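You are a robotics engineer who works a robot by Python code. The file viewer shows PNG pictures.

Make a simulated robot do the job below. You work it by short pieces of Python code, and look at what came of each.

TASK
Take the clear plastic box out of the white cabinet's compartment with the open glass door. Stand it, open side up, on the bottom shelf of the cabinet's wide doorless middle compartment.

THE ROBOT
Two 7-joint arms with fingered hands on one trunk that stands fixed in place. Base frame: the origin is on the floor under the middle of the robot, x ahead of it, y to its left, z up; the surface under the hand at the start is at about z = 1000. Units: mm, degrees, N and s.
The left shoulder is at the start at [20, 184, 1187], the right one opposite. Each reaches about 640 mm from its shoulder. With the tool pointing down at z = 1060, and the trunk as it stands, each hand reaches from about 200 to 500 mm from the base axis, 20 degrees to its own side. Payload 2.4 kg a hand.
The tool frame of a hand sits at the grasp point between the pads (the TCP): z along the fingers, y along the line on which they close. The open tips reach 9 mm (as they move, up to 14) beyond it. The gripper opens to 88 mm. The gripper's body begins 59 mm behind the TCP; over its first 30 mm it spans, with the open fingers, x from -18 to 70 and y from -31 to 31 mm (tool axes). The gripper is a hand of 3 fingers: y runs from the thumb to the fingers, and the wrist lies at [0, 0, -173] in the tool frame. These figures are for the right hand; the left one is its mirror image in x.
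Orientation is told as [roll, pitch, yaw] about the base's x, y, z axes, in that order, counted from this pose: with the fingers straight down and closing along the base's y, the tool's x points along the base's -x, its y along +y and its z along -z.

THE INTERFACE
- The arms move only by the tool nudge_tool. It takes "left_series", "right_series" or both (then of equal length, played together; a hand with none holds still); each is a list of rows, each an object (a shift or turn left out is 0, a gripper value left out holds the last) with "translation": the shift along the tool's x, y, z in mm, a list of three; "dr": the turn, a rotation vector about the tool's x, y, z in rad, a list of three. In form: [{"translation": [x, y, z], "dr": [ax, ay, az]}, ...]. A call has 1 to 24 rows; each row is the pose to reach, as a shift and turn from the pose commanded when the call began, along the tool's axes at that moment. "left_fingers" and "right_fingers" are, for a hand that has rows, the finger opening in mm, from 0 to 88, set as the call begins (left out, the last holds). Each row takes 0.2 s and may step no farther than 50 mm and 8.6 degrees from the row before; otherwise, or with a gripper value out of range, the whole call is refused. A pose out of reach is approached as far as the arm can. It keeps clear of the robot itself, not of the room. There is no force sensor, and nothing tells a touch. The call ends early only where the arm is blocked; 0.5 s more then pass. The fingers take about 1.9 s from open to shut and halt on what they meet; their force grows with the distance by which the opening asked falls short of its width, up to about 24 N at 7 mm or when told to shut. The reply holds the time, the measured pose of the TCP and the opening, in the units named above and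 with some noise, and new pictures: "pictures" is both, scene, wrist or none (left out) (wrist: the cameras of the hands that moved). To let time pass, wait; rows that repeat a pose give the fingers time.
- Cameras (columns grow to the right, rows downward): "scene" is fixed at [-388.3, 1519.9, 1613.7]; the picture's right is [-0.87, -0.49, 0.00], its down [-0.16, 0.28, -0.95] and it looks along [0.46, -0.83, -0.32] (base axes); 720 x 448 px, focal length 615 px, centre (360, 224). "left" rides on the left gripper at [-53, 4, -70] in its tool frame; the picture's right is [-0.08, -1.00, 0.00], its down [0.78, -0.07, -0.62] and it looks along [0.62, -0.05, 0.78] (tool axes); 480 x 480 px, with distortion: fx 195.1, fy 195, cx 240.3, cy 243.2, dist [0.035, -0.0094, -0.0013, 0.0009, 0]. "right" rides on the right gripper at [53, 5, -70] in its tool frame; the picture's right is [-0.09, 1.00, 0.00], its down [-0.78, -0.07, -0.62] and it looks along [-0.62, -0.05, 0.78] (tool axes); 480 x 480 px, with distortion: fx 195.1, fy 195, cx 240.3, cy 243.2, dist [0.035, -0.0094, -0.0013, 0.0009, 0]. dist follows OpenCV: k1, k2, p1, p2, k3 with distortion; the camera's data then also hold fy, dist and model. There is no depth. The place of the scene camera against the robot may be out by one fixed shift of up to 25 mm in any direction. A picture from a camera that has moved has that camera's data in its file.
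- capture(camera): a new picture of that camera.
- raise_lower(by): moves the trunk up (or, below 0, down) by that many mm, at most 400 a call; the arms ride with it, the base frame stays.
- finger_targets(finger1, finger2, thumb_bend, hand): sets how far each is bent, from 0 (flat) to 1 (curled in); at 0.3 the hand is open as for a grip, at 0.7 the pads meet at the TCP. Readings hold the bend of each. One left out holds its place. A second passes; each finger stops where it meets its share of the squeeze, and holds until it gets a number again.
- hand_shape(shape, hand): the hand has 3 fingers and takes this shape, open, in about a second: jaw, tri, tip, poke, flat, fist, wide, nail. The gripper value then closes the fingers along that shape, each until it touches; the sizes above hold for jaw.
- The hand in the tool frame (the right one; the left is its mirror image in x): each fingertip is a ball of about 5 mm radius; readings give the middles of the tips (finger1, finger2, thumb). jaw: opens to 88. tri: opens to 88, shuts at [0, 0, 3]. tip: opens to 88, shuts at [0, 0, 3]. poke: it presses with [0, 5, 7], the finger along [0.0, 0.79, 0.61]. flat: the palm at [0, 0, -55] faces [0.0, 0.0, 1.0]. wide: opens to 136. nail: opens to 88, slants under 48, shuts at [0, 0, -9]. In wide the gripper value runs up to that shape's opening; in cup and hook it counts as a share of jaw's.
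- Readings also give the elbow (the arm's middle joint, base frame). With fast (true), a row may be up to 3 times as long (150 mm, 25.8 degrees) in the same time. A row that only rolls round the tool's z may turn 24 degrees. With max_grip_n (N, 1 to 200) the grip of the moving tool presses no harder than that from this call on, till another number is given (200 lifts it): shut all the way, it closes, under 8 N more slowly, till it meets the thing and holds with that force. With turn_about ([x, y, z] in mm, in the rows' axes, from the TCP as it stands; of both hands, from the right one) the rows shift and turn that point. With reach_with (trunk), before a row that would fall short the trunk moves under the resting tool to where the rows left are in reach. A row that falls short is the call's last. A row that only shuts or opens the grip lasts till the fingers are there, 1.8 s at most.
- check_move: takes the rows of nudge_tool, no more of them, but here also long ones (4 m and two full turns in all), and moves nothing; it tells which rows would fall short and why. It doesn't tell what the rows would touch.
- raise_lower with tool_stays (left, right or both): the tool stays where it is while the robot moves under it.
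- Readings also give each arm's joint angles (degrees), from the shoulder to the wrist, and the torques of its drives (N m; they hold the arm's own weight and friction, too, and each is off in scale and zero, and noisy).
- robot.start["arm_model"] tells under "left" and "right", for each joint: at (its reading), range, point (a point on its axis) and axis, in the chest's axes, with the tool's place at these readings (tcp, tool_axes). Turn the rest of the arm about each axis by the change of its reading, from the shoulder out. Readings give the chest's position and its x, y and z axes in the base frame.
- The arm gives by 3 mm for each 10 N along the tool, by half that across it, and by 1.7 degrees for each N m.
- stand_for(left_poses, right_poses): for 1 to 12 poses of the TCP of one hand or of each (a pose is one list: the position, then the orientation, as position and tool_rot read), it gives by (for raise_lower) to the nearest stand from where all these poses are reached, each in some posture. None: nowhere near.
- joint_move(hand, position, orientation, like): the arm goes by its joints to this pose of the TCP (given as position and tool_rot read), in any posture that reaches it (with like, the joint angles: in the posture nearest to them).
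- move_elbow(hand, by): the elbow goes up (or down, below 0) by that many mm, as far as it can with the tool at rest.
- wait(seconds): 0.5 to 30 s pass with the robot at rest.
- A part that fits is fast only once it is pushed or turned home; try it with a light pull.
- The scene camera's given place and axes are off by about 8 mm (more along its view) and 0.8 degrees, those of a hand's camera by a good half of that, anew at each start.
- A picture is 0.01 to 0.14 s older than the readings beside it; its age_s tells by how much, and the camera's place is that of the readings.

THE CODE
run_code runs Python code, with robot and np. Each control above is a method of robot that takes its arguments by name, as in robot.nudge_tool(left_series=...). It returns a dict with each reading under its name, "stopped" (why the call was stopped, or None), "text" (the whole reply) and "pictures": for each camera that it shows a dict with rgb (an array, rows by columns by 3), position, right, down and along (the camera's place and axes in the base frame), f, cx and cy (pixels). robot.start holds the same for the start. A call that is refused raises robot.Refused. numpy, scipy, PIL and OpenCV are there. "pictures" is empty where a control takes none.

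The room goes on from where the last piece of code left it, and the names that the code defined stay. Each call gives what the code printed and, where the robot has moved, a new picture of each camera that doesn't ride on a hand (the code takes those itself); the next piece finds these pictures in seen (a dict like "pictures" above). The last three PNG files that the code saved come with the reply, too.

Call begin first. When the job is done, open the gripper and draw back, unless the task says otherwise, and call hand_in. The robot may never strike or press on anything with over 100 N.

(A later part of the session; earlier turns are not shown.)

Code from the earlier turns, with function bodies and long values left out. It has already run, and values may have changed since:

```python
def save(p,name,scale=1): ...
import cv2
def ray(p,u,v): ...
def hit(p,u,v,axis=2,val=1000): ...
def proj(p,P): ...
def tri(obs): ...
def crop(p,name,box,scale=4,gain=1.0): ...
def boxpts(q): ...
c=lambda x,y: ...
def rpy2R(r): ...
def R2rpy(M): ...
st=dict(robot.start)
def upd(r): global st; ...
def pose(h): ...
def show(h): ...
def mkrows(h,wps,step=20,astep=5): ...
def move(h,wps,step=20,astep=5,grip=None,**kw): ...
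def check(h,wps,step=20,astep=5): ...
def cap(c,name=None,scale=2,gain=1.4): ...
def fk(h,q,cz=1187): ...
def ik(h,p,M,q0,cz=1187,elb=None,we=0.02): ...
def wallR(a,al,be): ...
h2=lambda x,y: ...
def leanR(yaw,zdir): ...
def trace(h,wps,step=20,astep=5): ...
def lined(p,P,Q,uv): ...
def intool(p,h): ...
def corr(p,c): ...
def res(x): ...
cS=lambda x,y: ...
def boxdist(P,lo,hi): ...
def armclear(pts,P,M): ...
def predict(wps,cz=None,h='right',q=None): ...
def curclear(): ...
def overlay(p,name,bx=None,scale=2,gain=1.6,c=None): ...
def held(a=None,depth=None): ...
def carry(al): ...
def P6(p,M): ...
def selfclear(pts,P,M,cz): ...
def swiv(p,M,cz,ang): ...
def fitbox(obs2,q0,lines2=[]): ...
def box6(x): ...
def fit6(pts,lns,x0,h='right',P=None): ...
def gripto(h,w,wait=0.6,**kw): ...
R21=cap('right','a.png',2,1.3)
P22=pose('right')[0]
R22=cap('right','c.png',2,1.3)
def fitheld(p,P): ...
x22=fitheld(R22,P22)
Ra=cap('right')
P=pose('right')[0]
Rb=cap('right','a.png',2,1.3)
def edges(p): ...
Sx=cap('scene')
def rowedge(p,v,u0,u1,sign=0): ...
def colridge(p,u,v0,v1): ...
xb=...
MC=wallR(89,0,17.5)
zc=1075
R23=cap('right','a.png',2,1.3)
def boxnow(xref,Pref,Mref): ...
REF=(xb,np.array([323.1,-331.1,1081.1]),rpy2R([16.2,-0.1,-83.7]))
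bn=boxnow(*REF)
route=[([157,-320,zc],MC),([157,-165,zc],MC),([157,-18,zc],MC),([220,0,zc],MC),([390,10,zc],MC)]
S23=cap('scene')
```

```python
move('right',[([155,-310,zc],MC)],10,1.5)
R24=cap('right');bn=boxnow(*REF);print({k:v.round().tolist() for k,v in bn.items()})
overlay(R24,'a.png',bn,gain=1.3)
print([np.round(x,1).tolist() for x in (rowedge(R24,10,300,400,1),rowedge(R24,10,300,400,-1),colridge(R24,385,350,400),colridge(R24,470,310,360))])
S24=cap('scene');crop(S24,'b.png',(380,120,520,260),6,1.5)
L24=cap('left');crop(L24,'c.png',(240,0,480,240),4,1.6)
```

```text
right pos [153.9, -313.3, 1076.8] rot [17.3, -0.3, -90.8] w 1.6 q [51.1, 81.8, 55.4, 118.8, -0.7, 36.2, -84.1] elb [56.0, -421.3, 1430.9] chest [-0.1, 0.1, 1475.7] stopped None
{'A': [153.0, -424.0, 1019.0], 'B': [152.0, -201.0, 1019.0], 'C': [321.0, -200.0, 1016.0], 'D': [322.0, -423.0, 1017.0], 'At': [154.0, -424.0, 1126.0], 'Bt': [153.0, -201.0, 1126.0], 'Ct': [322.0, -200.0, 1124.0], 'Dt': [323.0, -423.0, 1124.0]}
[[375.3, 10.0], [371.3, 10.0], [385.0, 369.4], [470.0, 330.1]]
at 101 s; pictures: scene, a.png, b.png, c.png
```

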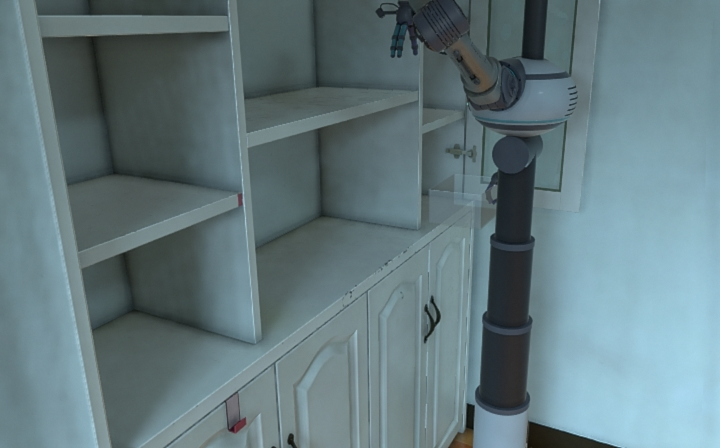

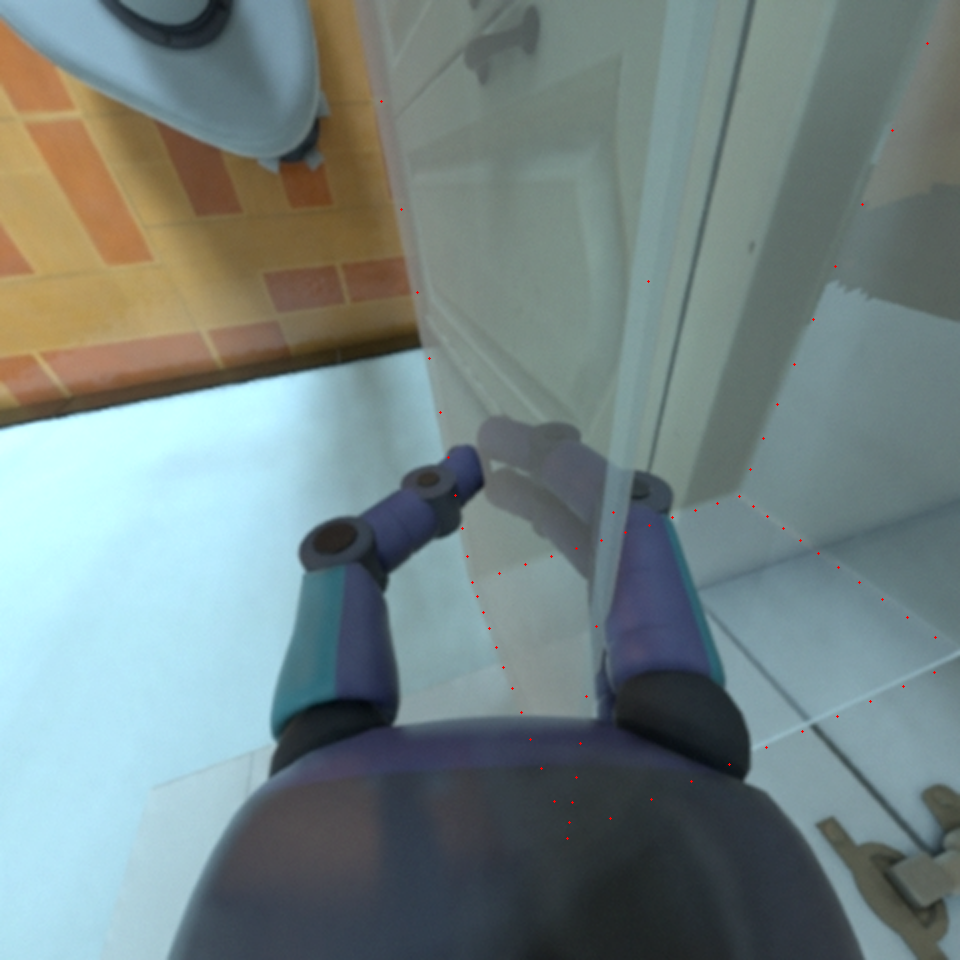

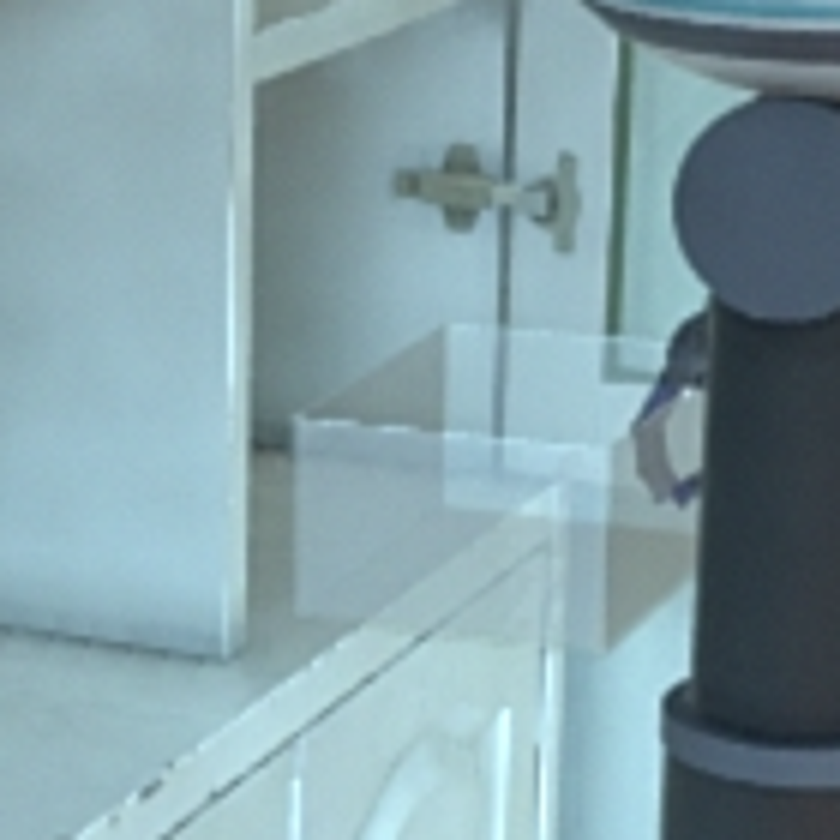

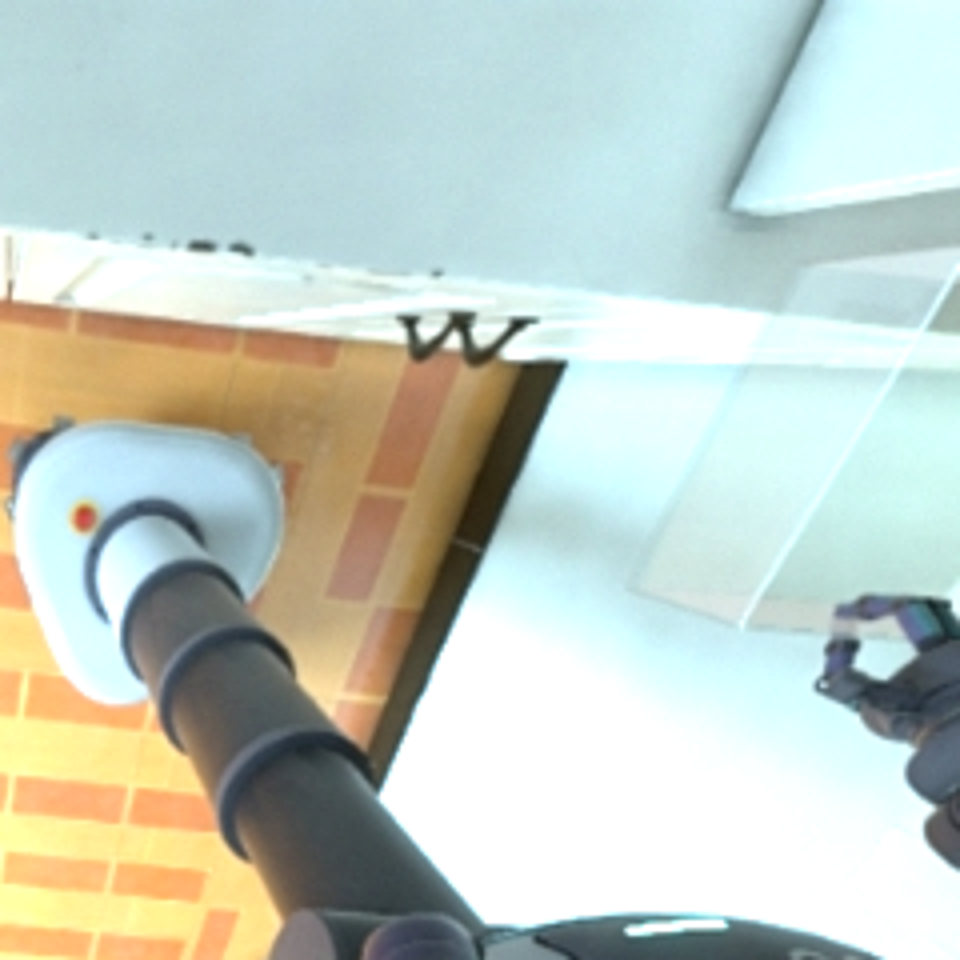

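```python
r=move('right',[([156,-165,zc+1],MC)],12,1.5)
R25=cap('right');e_=[colridge(R25,385,350,400),colridge(R25,470,305,360)];print(e_);curclear()
if not r['stopped'] and abs(pose('right')[0][0]-156)<5:
    move('right',[([158,-18,zc+1],MC)],12,1.5)
R26=cap('right');bn=boxnow(*REF);print({k:v.round().tolist() for k,v in bn.items()});curclear()
overlay(R26,'a.png',bn,gain=1.3)
S26=cap('scene');crop(S26,'b.png',(370,120,510,260),6,1.5)
L26=cap('left');crop(L26,'c.png',(240,0,480,240),4,1.3)
```

```text
right pos [157.0, -164.2, 1076.2] rot [17.4, 0.2, -91.3] w 1.3 q [42.8, 52.0, 63.2, 127.7, 3.9, 71.8, -73.8] elb [123.1, -359.3, 1347.3] chest [0.3, 1.0, 1475.2] stopped None
[(385, 368.7494295835495), (470, 329.15897722542286)]
clear {'shelf': 170, 'div': 170, 'wall': 118, 'mshelf': 233}
right pos [156.2, -19.1, 1074.7] rot [17.6, -0.2, -90.9] w 1.3 q [37.3, 16.5, 71.3, 111.8, 13.6, 90.2, -70.9] elb [157.4, -227.0, 1282.5] chest [1.0, 0.7, 1476.4] stopped None
{'A': [155.0, -130.0, 1017.0], 'B': [155.0, 94.0, 1017.0], 'C': [324.0, 94.0, 1015.0], 'D': [324.0, -129.0, 1015.0], 'At': [156.0, -130.0, 1124.0], 'Bt': [156.0, 93.0, 1124.0], 'Ct': [325.0, 94.0, 1123.0], 'Dt': [325.0, -129.0, 1122.0]}
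clear {'shelf': 136, 'div': 142, 'wall': 248, 'mshelf': 176}
at 107 s; pictures: scene, a.png, b.png, c.png
```

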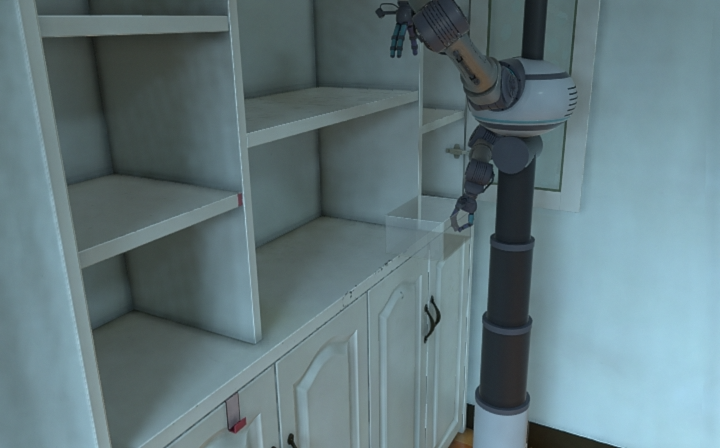

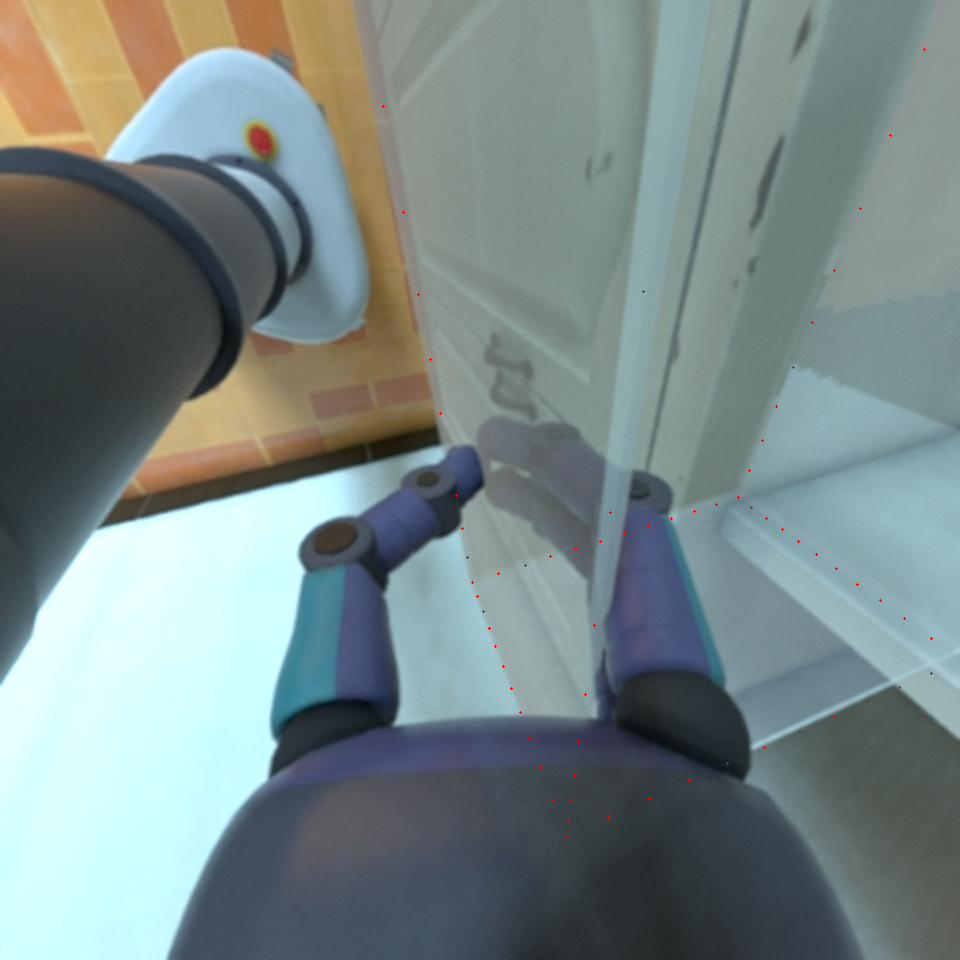

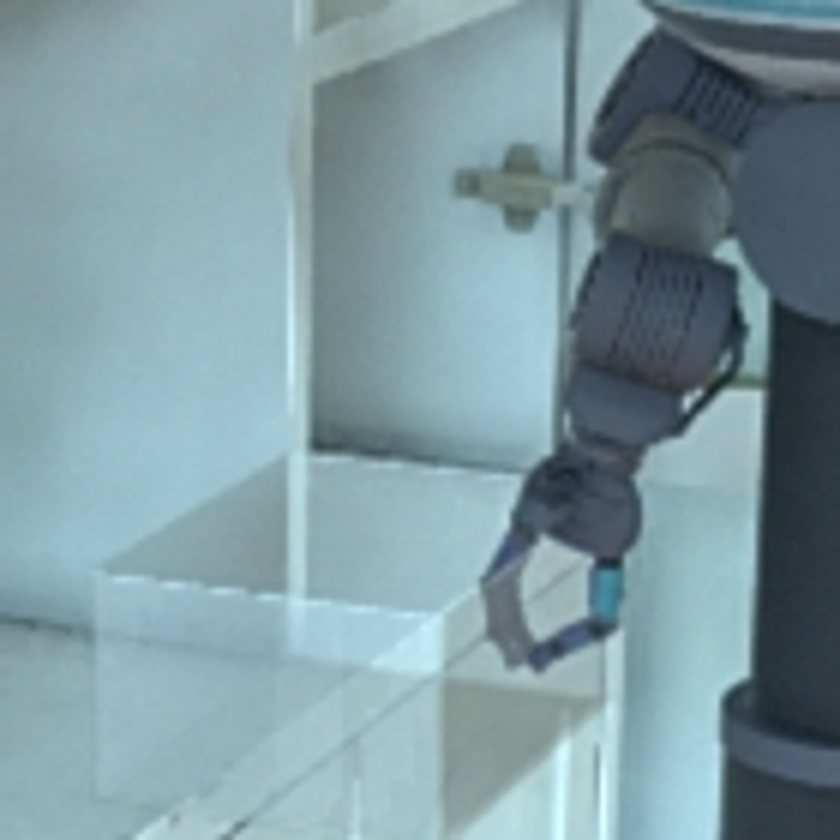

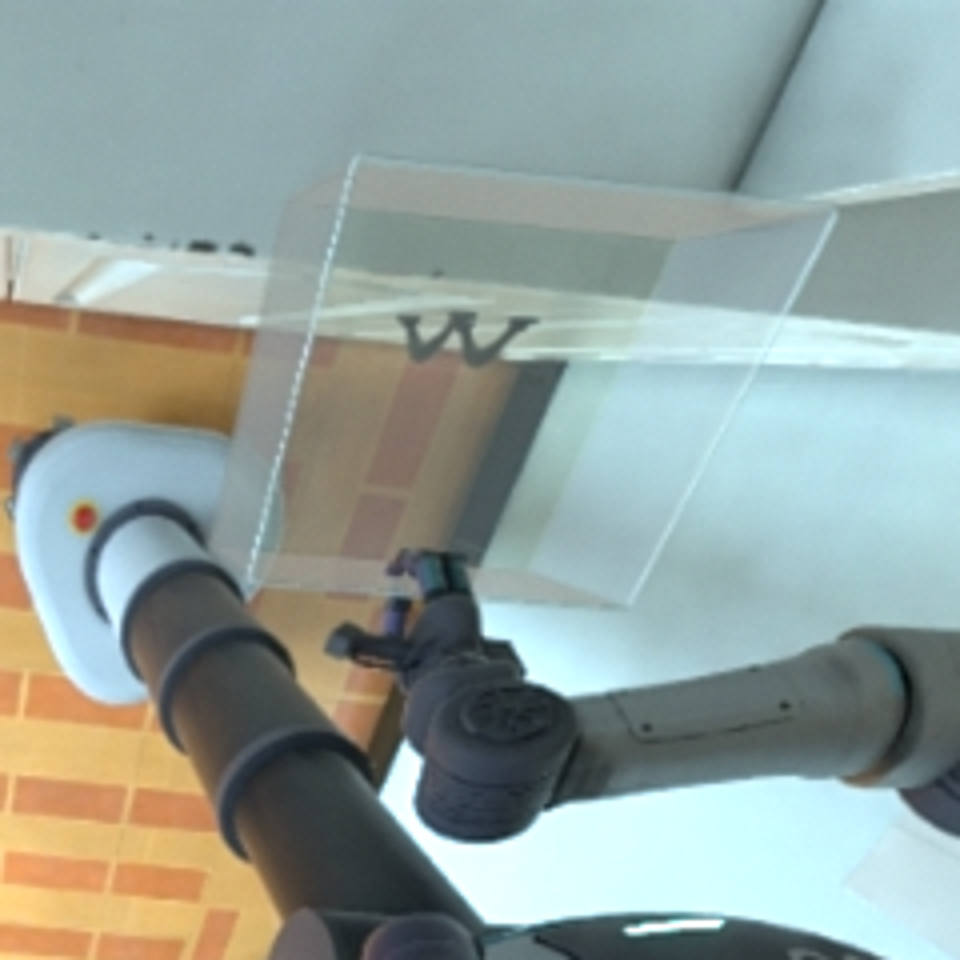

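```python
route=[([200,12,zc+1],MC),([395,15,zc+1],MC)]
predict(route);r=check('right',route,13,2)
if 'every row' in r['text']:
    move('right',route,13,2)
R27=cap('right');bn=boxnow(*REF);print({k:v.round().tolist() for k,v in bn.items()});curclear()
overlay(R27,'a.png',bn,gain=1.3)
S27=cap('scene');crop(S27,'b.png',(310,120,470,280),6,1.5)
```

```text
[ 200   12 1076] err 0.0 q [ 41.  10.  77. 101.  20.  86. -77.] elb [ 172. -202. 1291.] wr [ 148.   13. 1241.] {'shelf': 120, 'div': 121, 'wall': 274, 'mshelf': 151}
[ 395   15 1076] err 0.0 q [  53.   -6.   92.   43.   42.   59. -117.] elb [ 209. -134. 1336.] wr [ 343.   16. 1241.] {'shelf': 77, 'div': 58, 'wall': 342, 'mshelf': 82}
every row is in reach
right fingertips at the last pose, as now bent (base frame): [[400.0, 25.0, 1077.0], [400.0, 9.0, 1076.0], [392.0, 17.0, 1074.0]]
right pos [396.9, 17.6, 1075.4] rot [17.5, 0.2, -90.8] w 1.3 q [55.1, -6.7, 87.2, 41.7, 47.0, 57.0, -116.0] elb [212.7, -129.6, 1336.6] chest [0.2, 0.2, 1476.1] stopped None
{'A': [396.0, -92.0, 1017.0], 'B': [395.0, 131.0, 1018.0], 'C': [564.0, 131.0, 1017.0], 'D': [565.0, -92.0, 1015.0], 'At': [397.0, -93.0, 1124.0], 'Bt': [396.0, 130.0, 1126.0], 'Ct': [565.0, 131.0, 1124.0], 'Dt': [566.0, -93.0, 1122.0]}
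clear {'shelf': 77, 'div': 57, 'wall': 346, 'mshelf': 75}
at 112 s; pictures: scene, a.png, b.png
```

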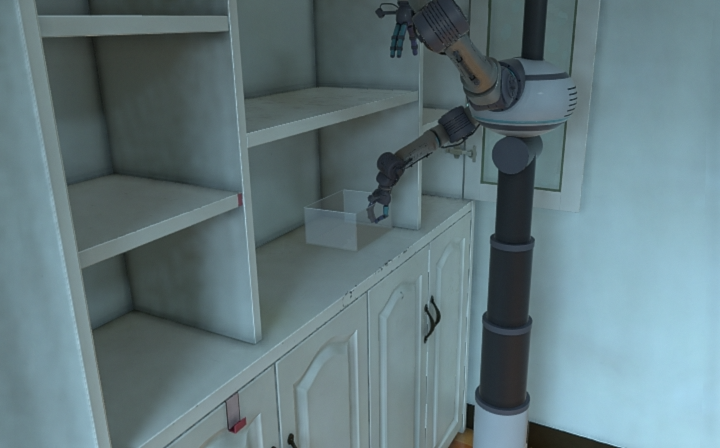

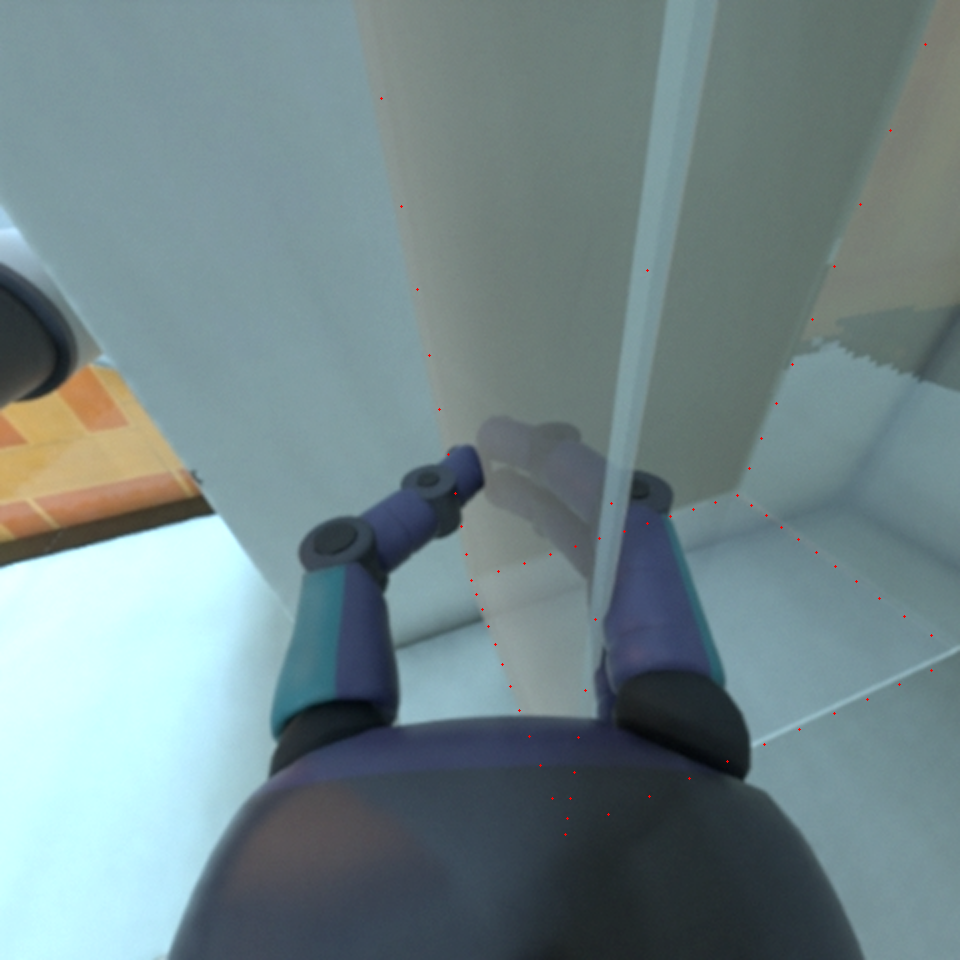

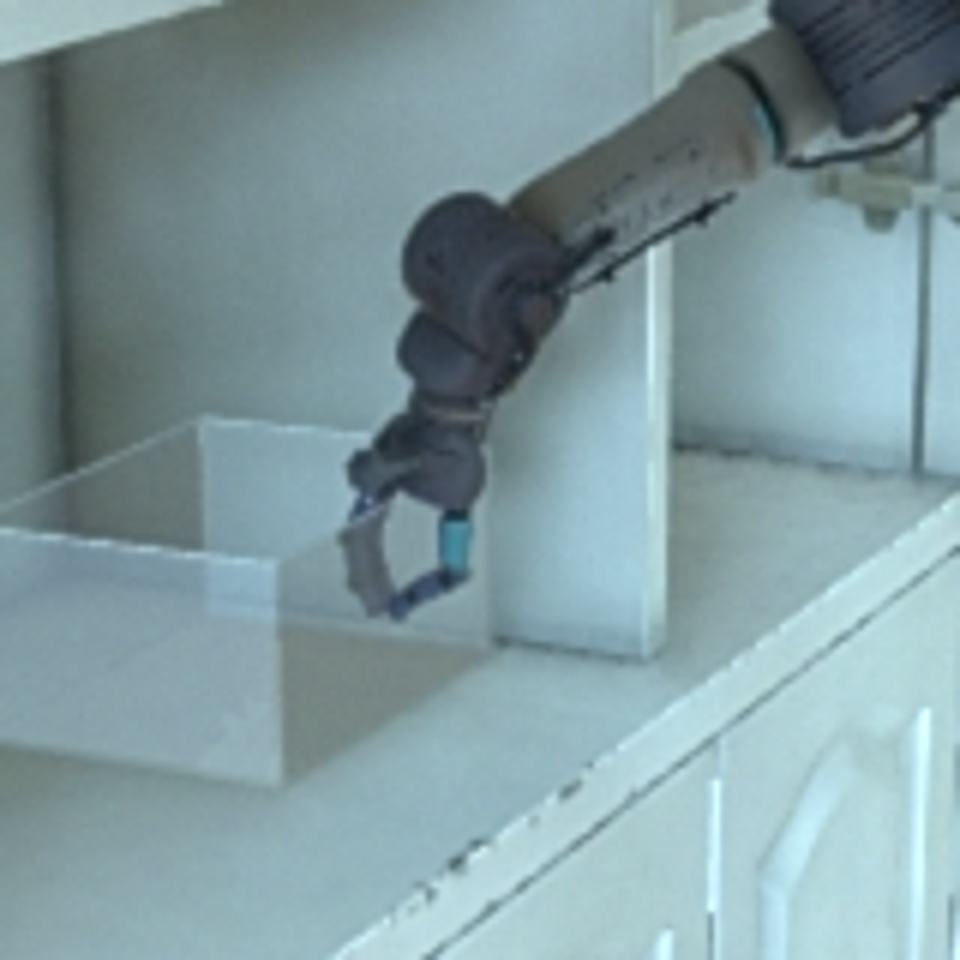

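```python
P=pose('right')[0]
move('right',[([P[0],P[1],1066],wallR(89,0,16.5)),([P[0],P[1],1061.5],wallR(89,0,14.5))],2,0.6)
upd(robot.wait(seconds=0.5));print(st['right_position'],st['right_joint torques'])
R28=cap('right')
overlay(R28,'a.png',box6(np.array([P[0]-1,P[1]+1.5,1003,0,0,0.5])),gain=1.3)
S28=cap('scene');crop(S28,'b.png',(290,150,430,290),6,1.5)
```

```text
right pos [395.7, 17.4, 1063.1] rot [14.5, -0.2, -91.4] w 1.6 q [53.7, -13.8, 89.3, 25.8, 52.1, 53.4, -125.7] elb [203.2, -102.8, 1342.9] chest [-0.0, -0.1, 1476.1] stopped None
[395.7, 17.4, 1063.1] [5.41, -0.98, 0.92, -0.07, -0.13, -0.08, 0.0]
at 115 s; pictures: scene, a.png, b.png
```

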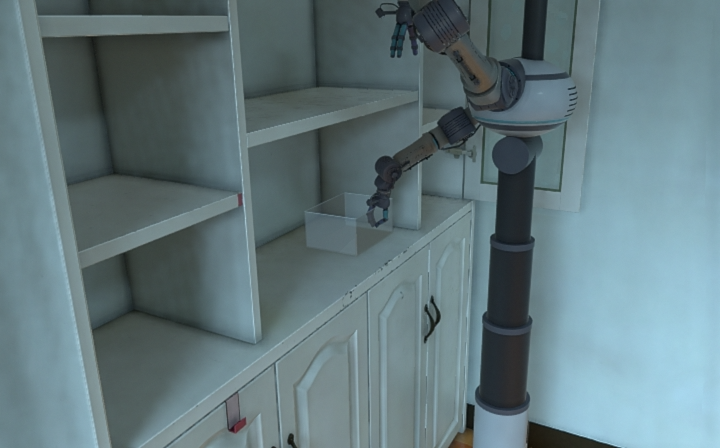

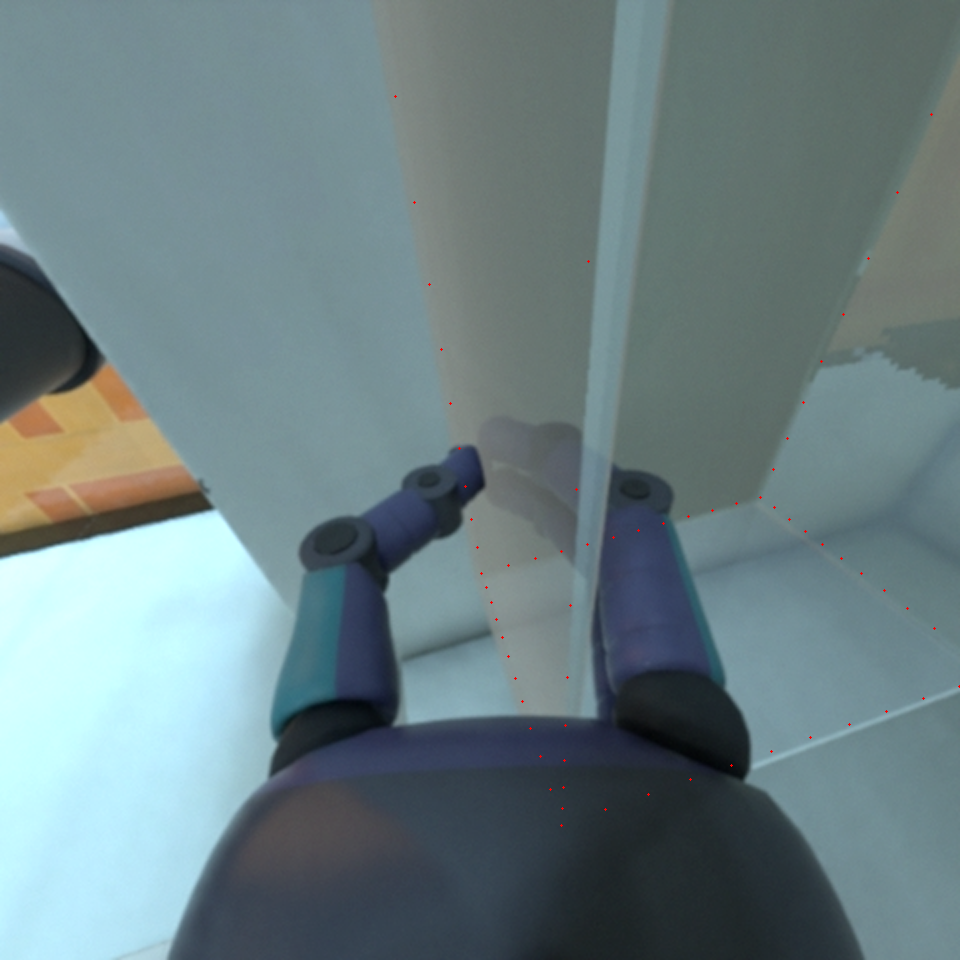

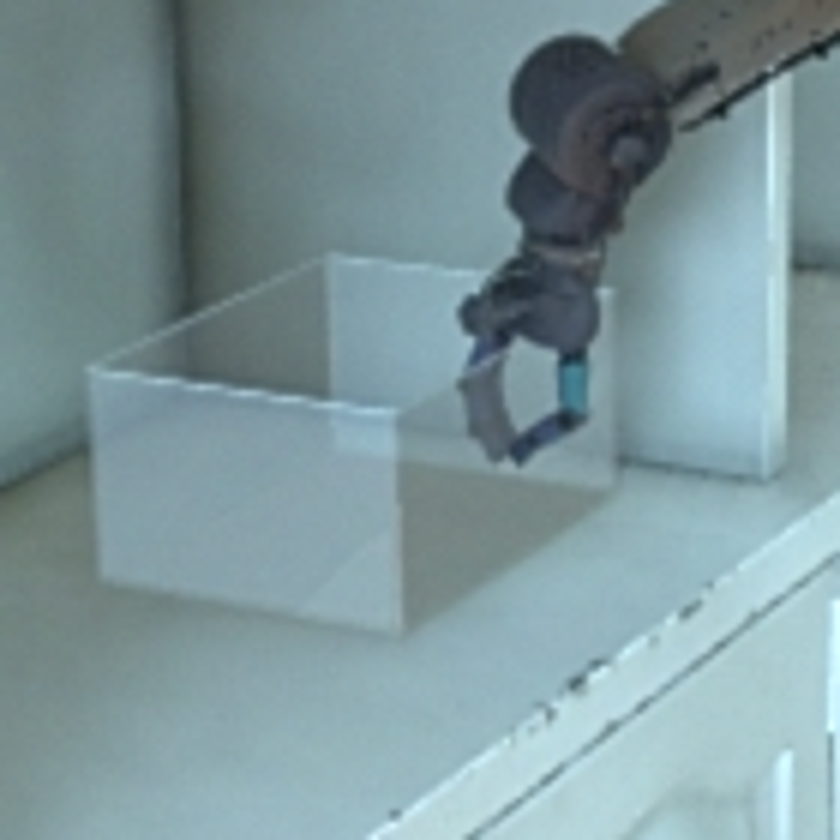

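```python
P,M=pose('right')
move('right',[(P+[0,0,-1.5],None)],2,1)
gripto('right',50,0.5)
move('right',[([P[0],P[1],1145],None)],8,2);curclear()
R29=cap('right','a.png',2,1.3)
move('right',[([330,0,1150],None),([250,-60,1150],None)],15,2);curclear()
gripto('right',88,0.5)
S29=cap('scene');crop(S29,'b.png',(230,80,540,340),3,1.5)
```

```text
right pos [394.5, 17.4, 1062.2] rot [14.5, -0.2, -91.4] w 1.6 q [53.4, -15.0, 89.5, 23.2, 52.5, 52.5, -127.0] elb [197.7, -94.7, 1341.8] chest [-0.1, 0.1, 1476.1] stopped None
right w 49.1 [[8.0, 30.6, 3.0], [-7.1, 30.6, 3.6], [0.5, -30.9, 3.8]] [0.47, 0.47, 0.48]
right pos [397.7, 17.2, 1144.5] rot [14.5, -0.2, -91.4] w 49.1 q [62.5, 0.4, 92.6, 60.7, 50.9, 72.8, -113.1] elb [233.4, -159.0, 1367.2] chest [-0.1, 0.0, 1476.3] stopped None
clear {'shelf': 55, 'div': 31, 'wall': 317, 'mshelf': 26}
right pos [250.8, -61.6, 1150.9] rot [14.6, -0.1, -91.4] w 49.1 q [53.3, 29.7, 85.9, 120.3, 36.6, 88.7, -85.6] elb [195.6, -280.8, 1343.9] chest [0.3, 0.6, 1479.1] stopped None
clear {'shelf': 91, 'div': 94, 'wall': 196, 'mshelf': 109}
right w 88.1 [[8.2, 50.6, 2.4], [-8.1, 49.5, 3.6], [0.3, -50.3, 2.3]] [0.3, 0.3, 0.3]
at 125 s; pictures: scene, a.png, b.png
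```

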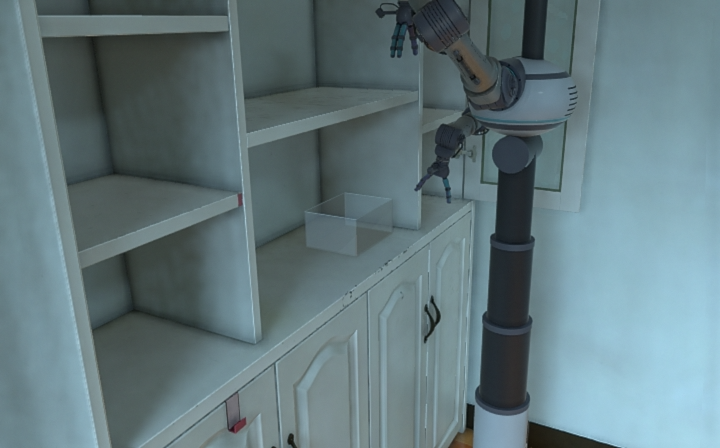

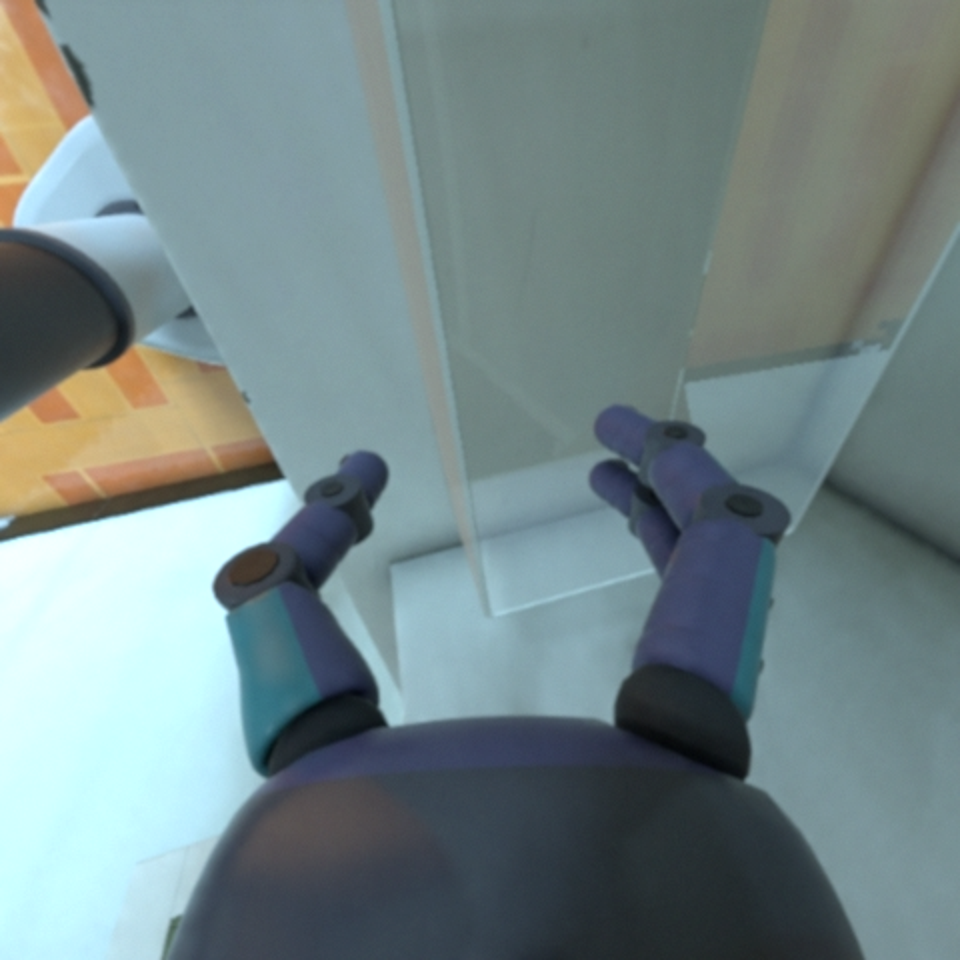

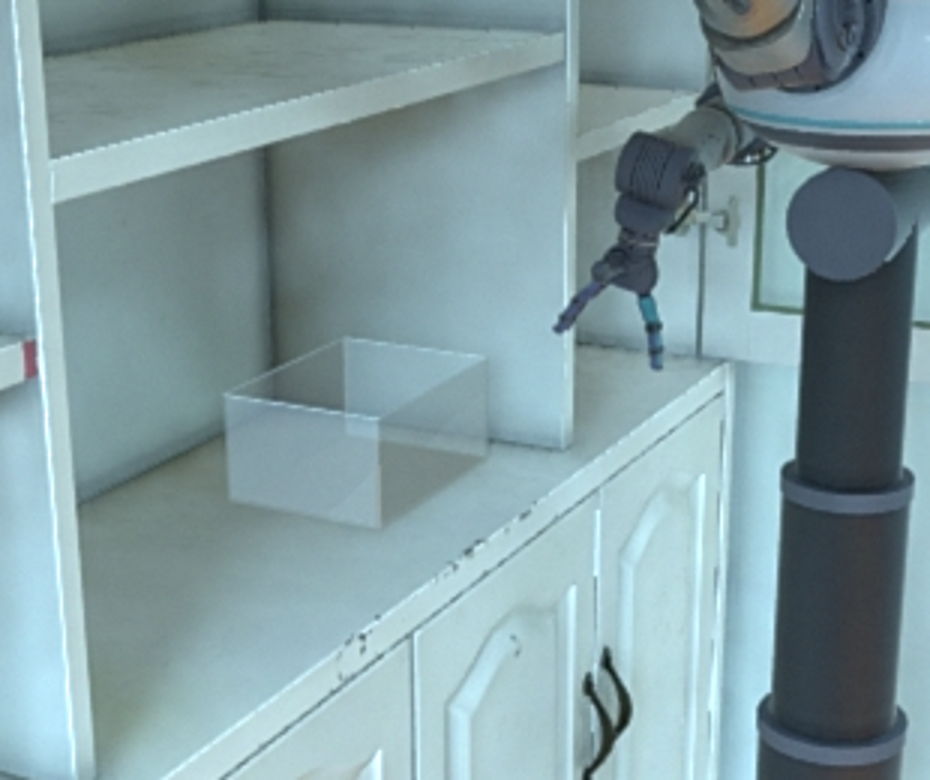

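Request:
hand_in()

```text
Handed in.
```

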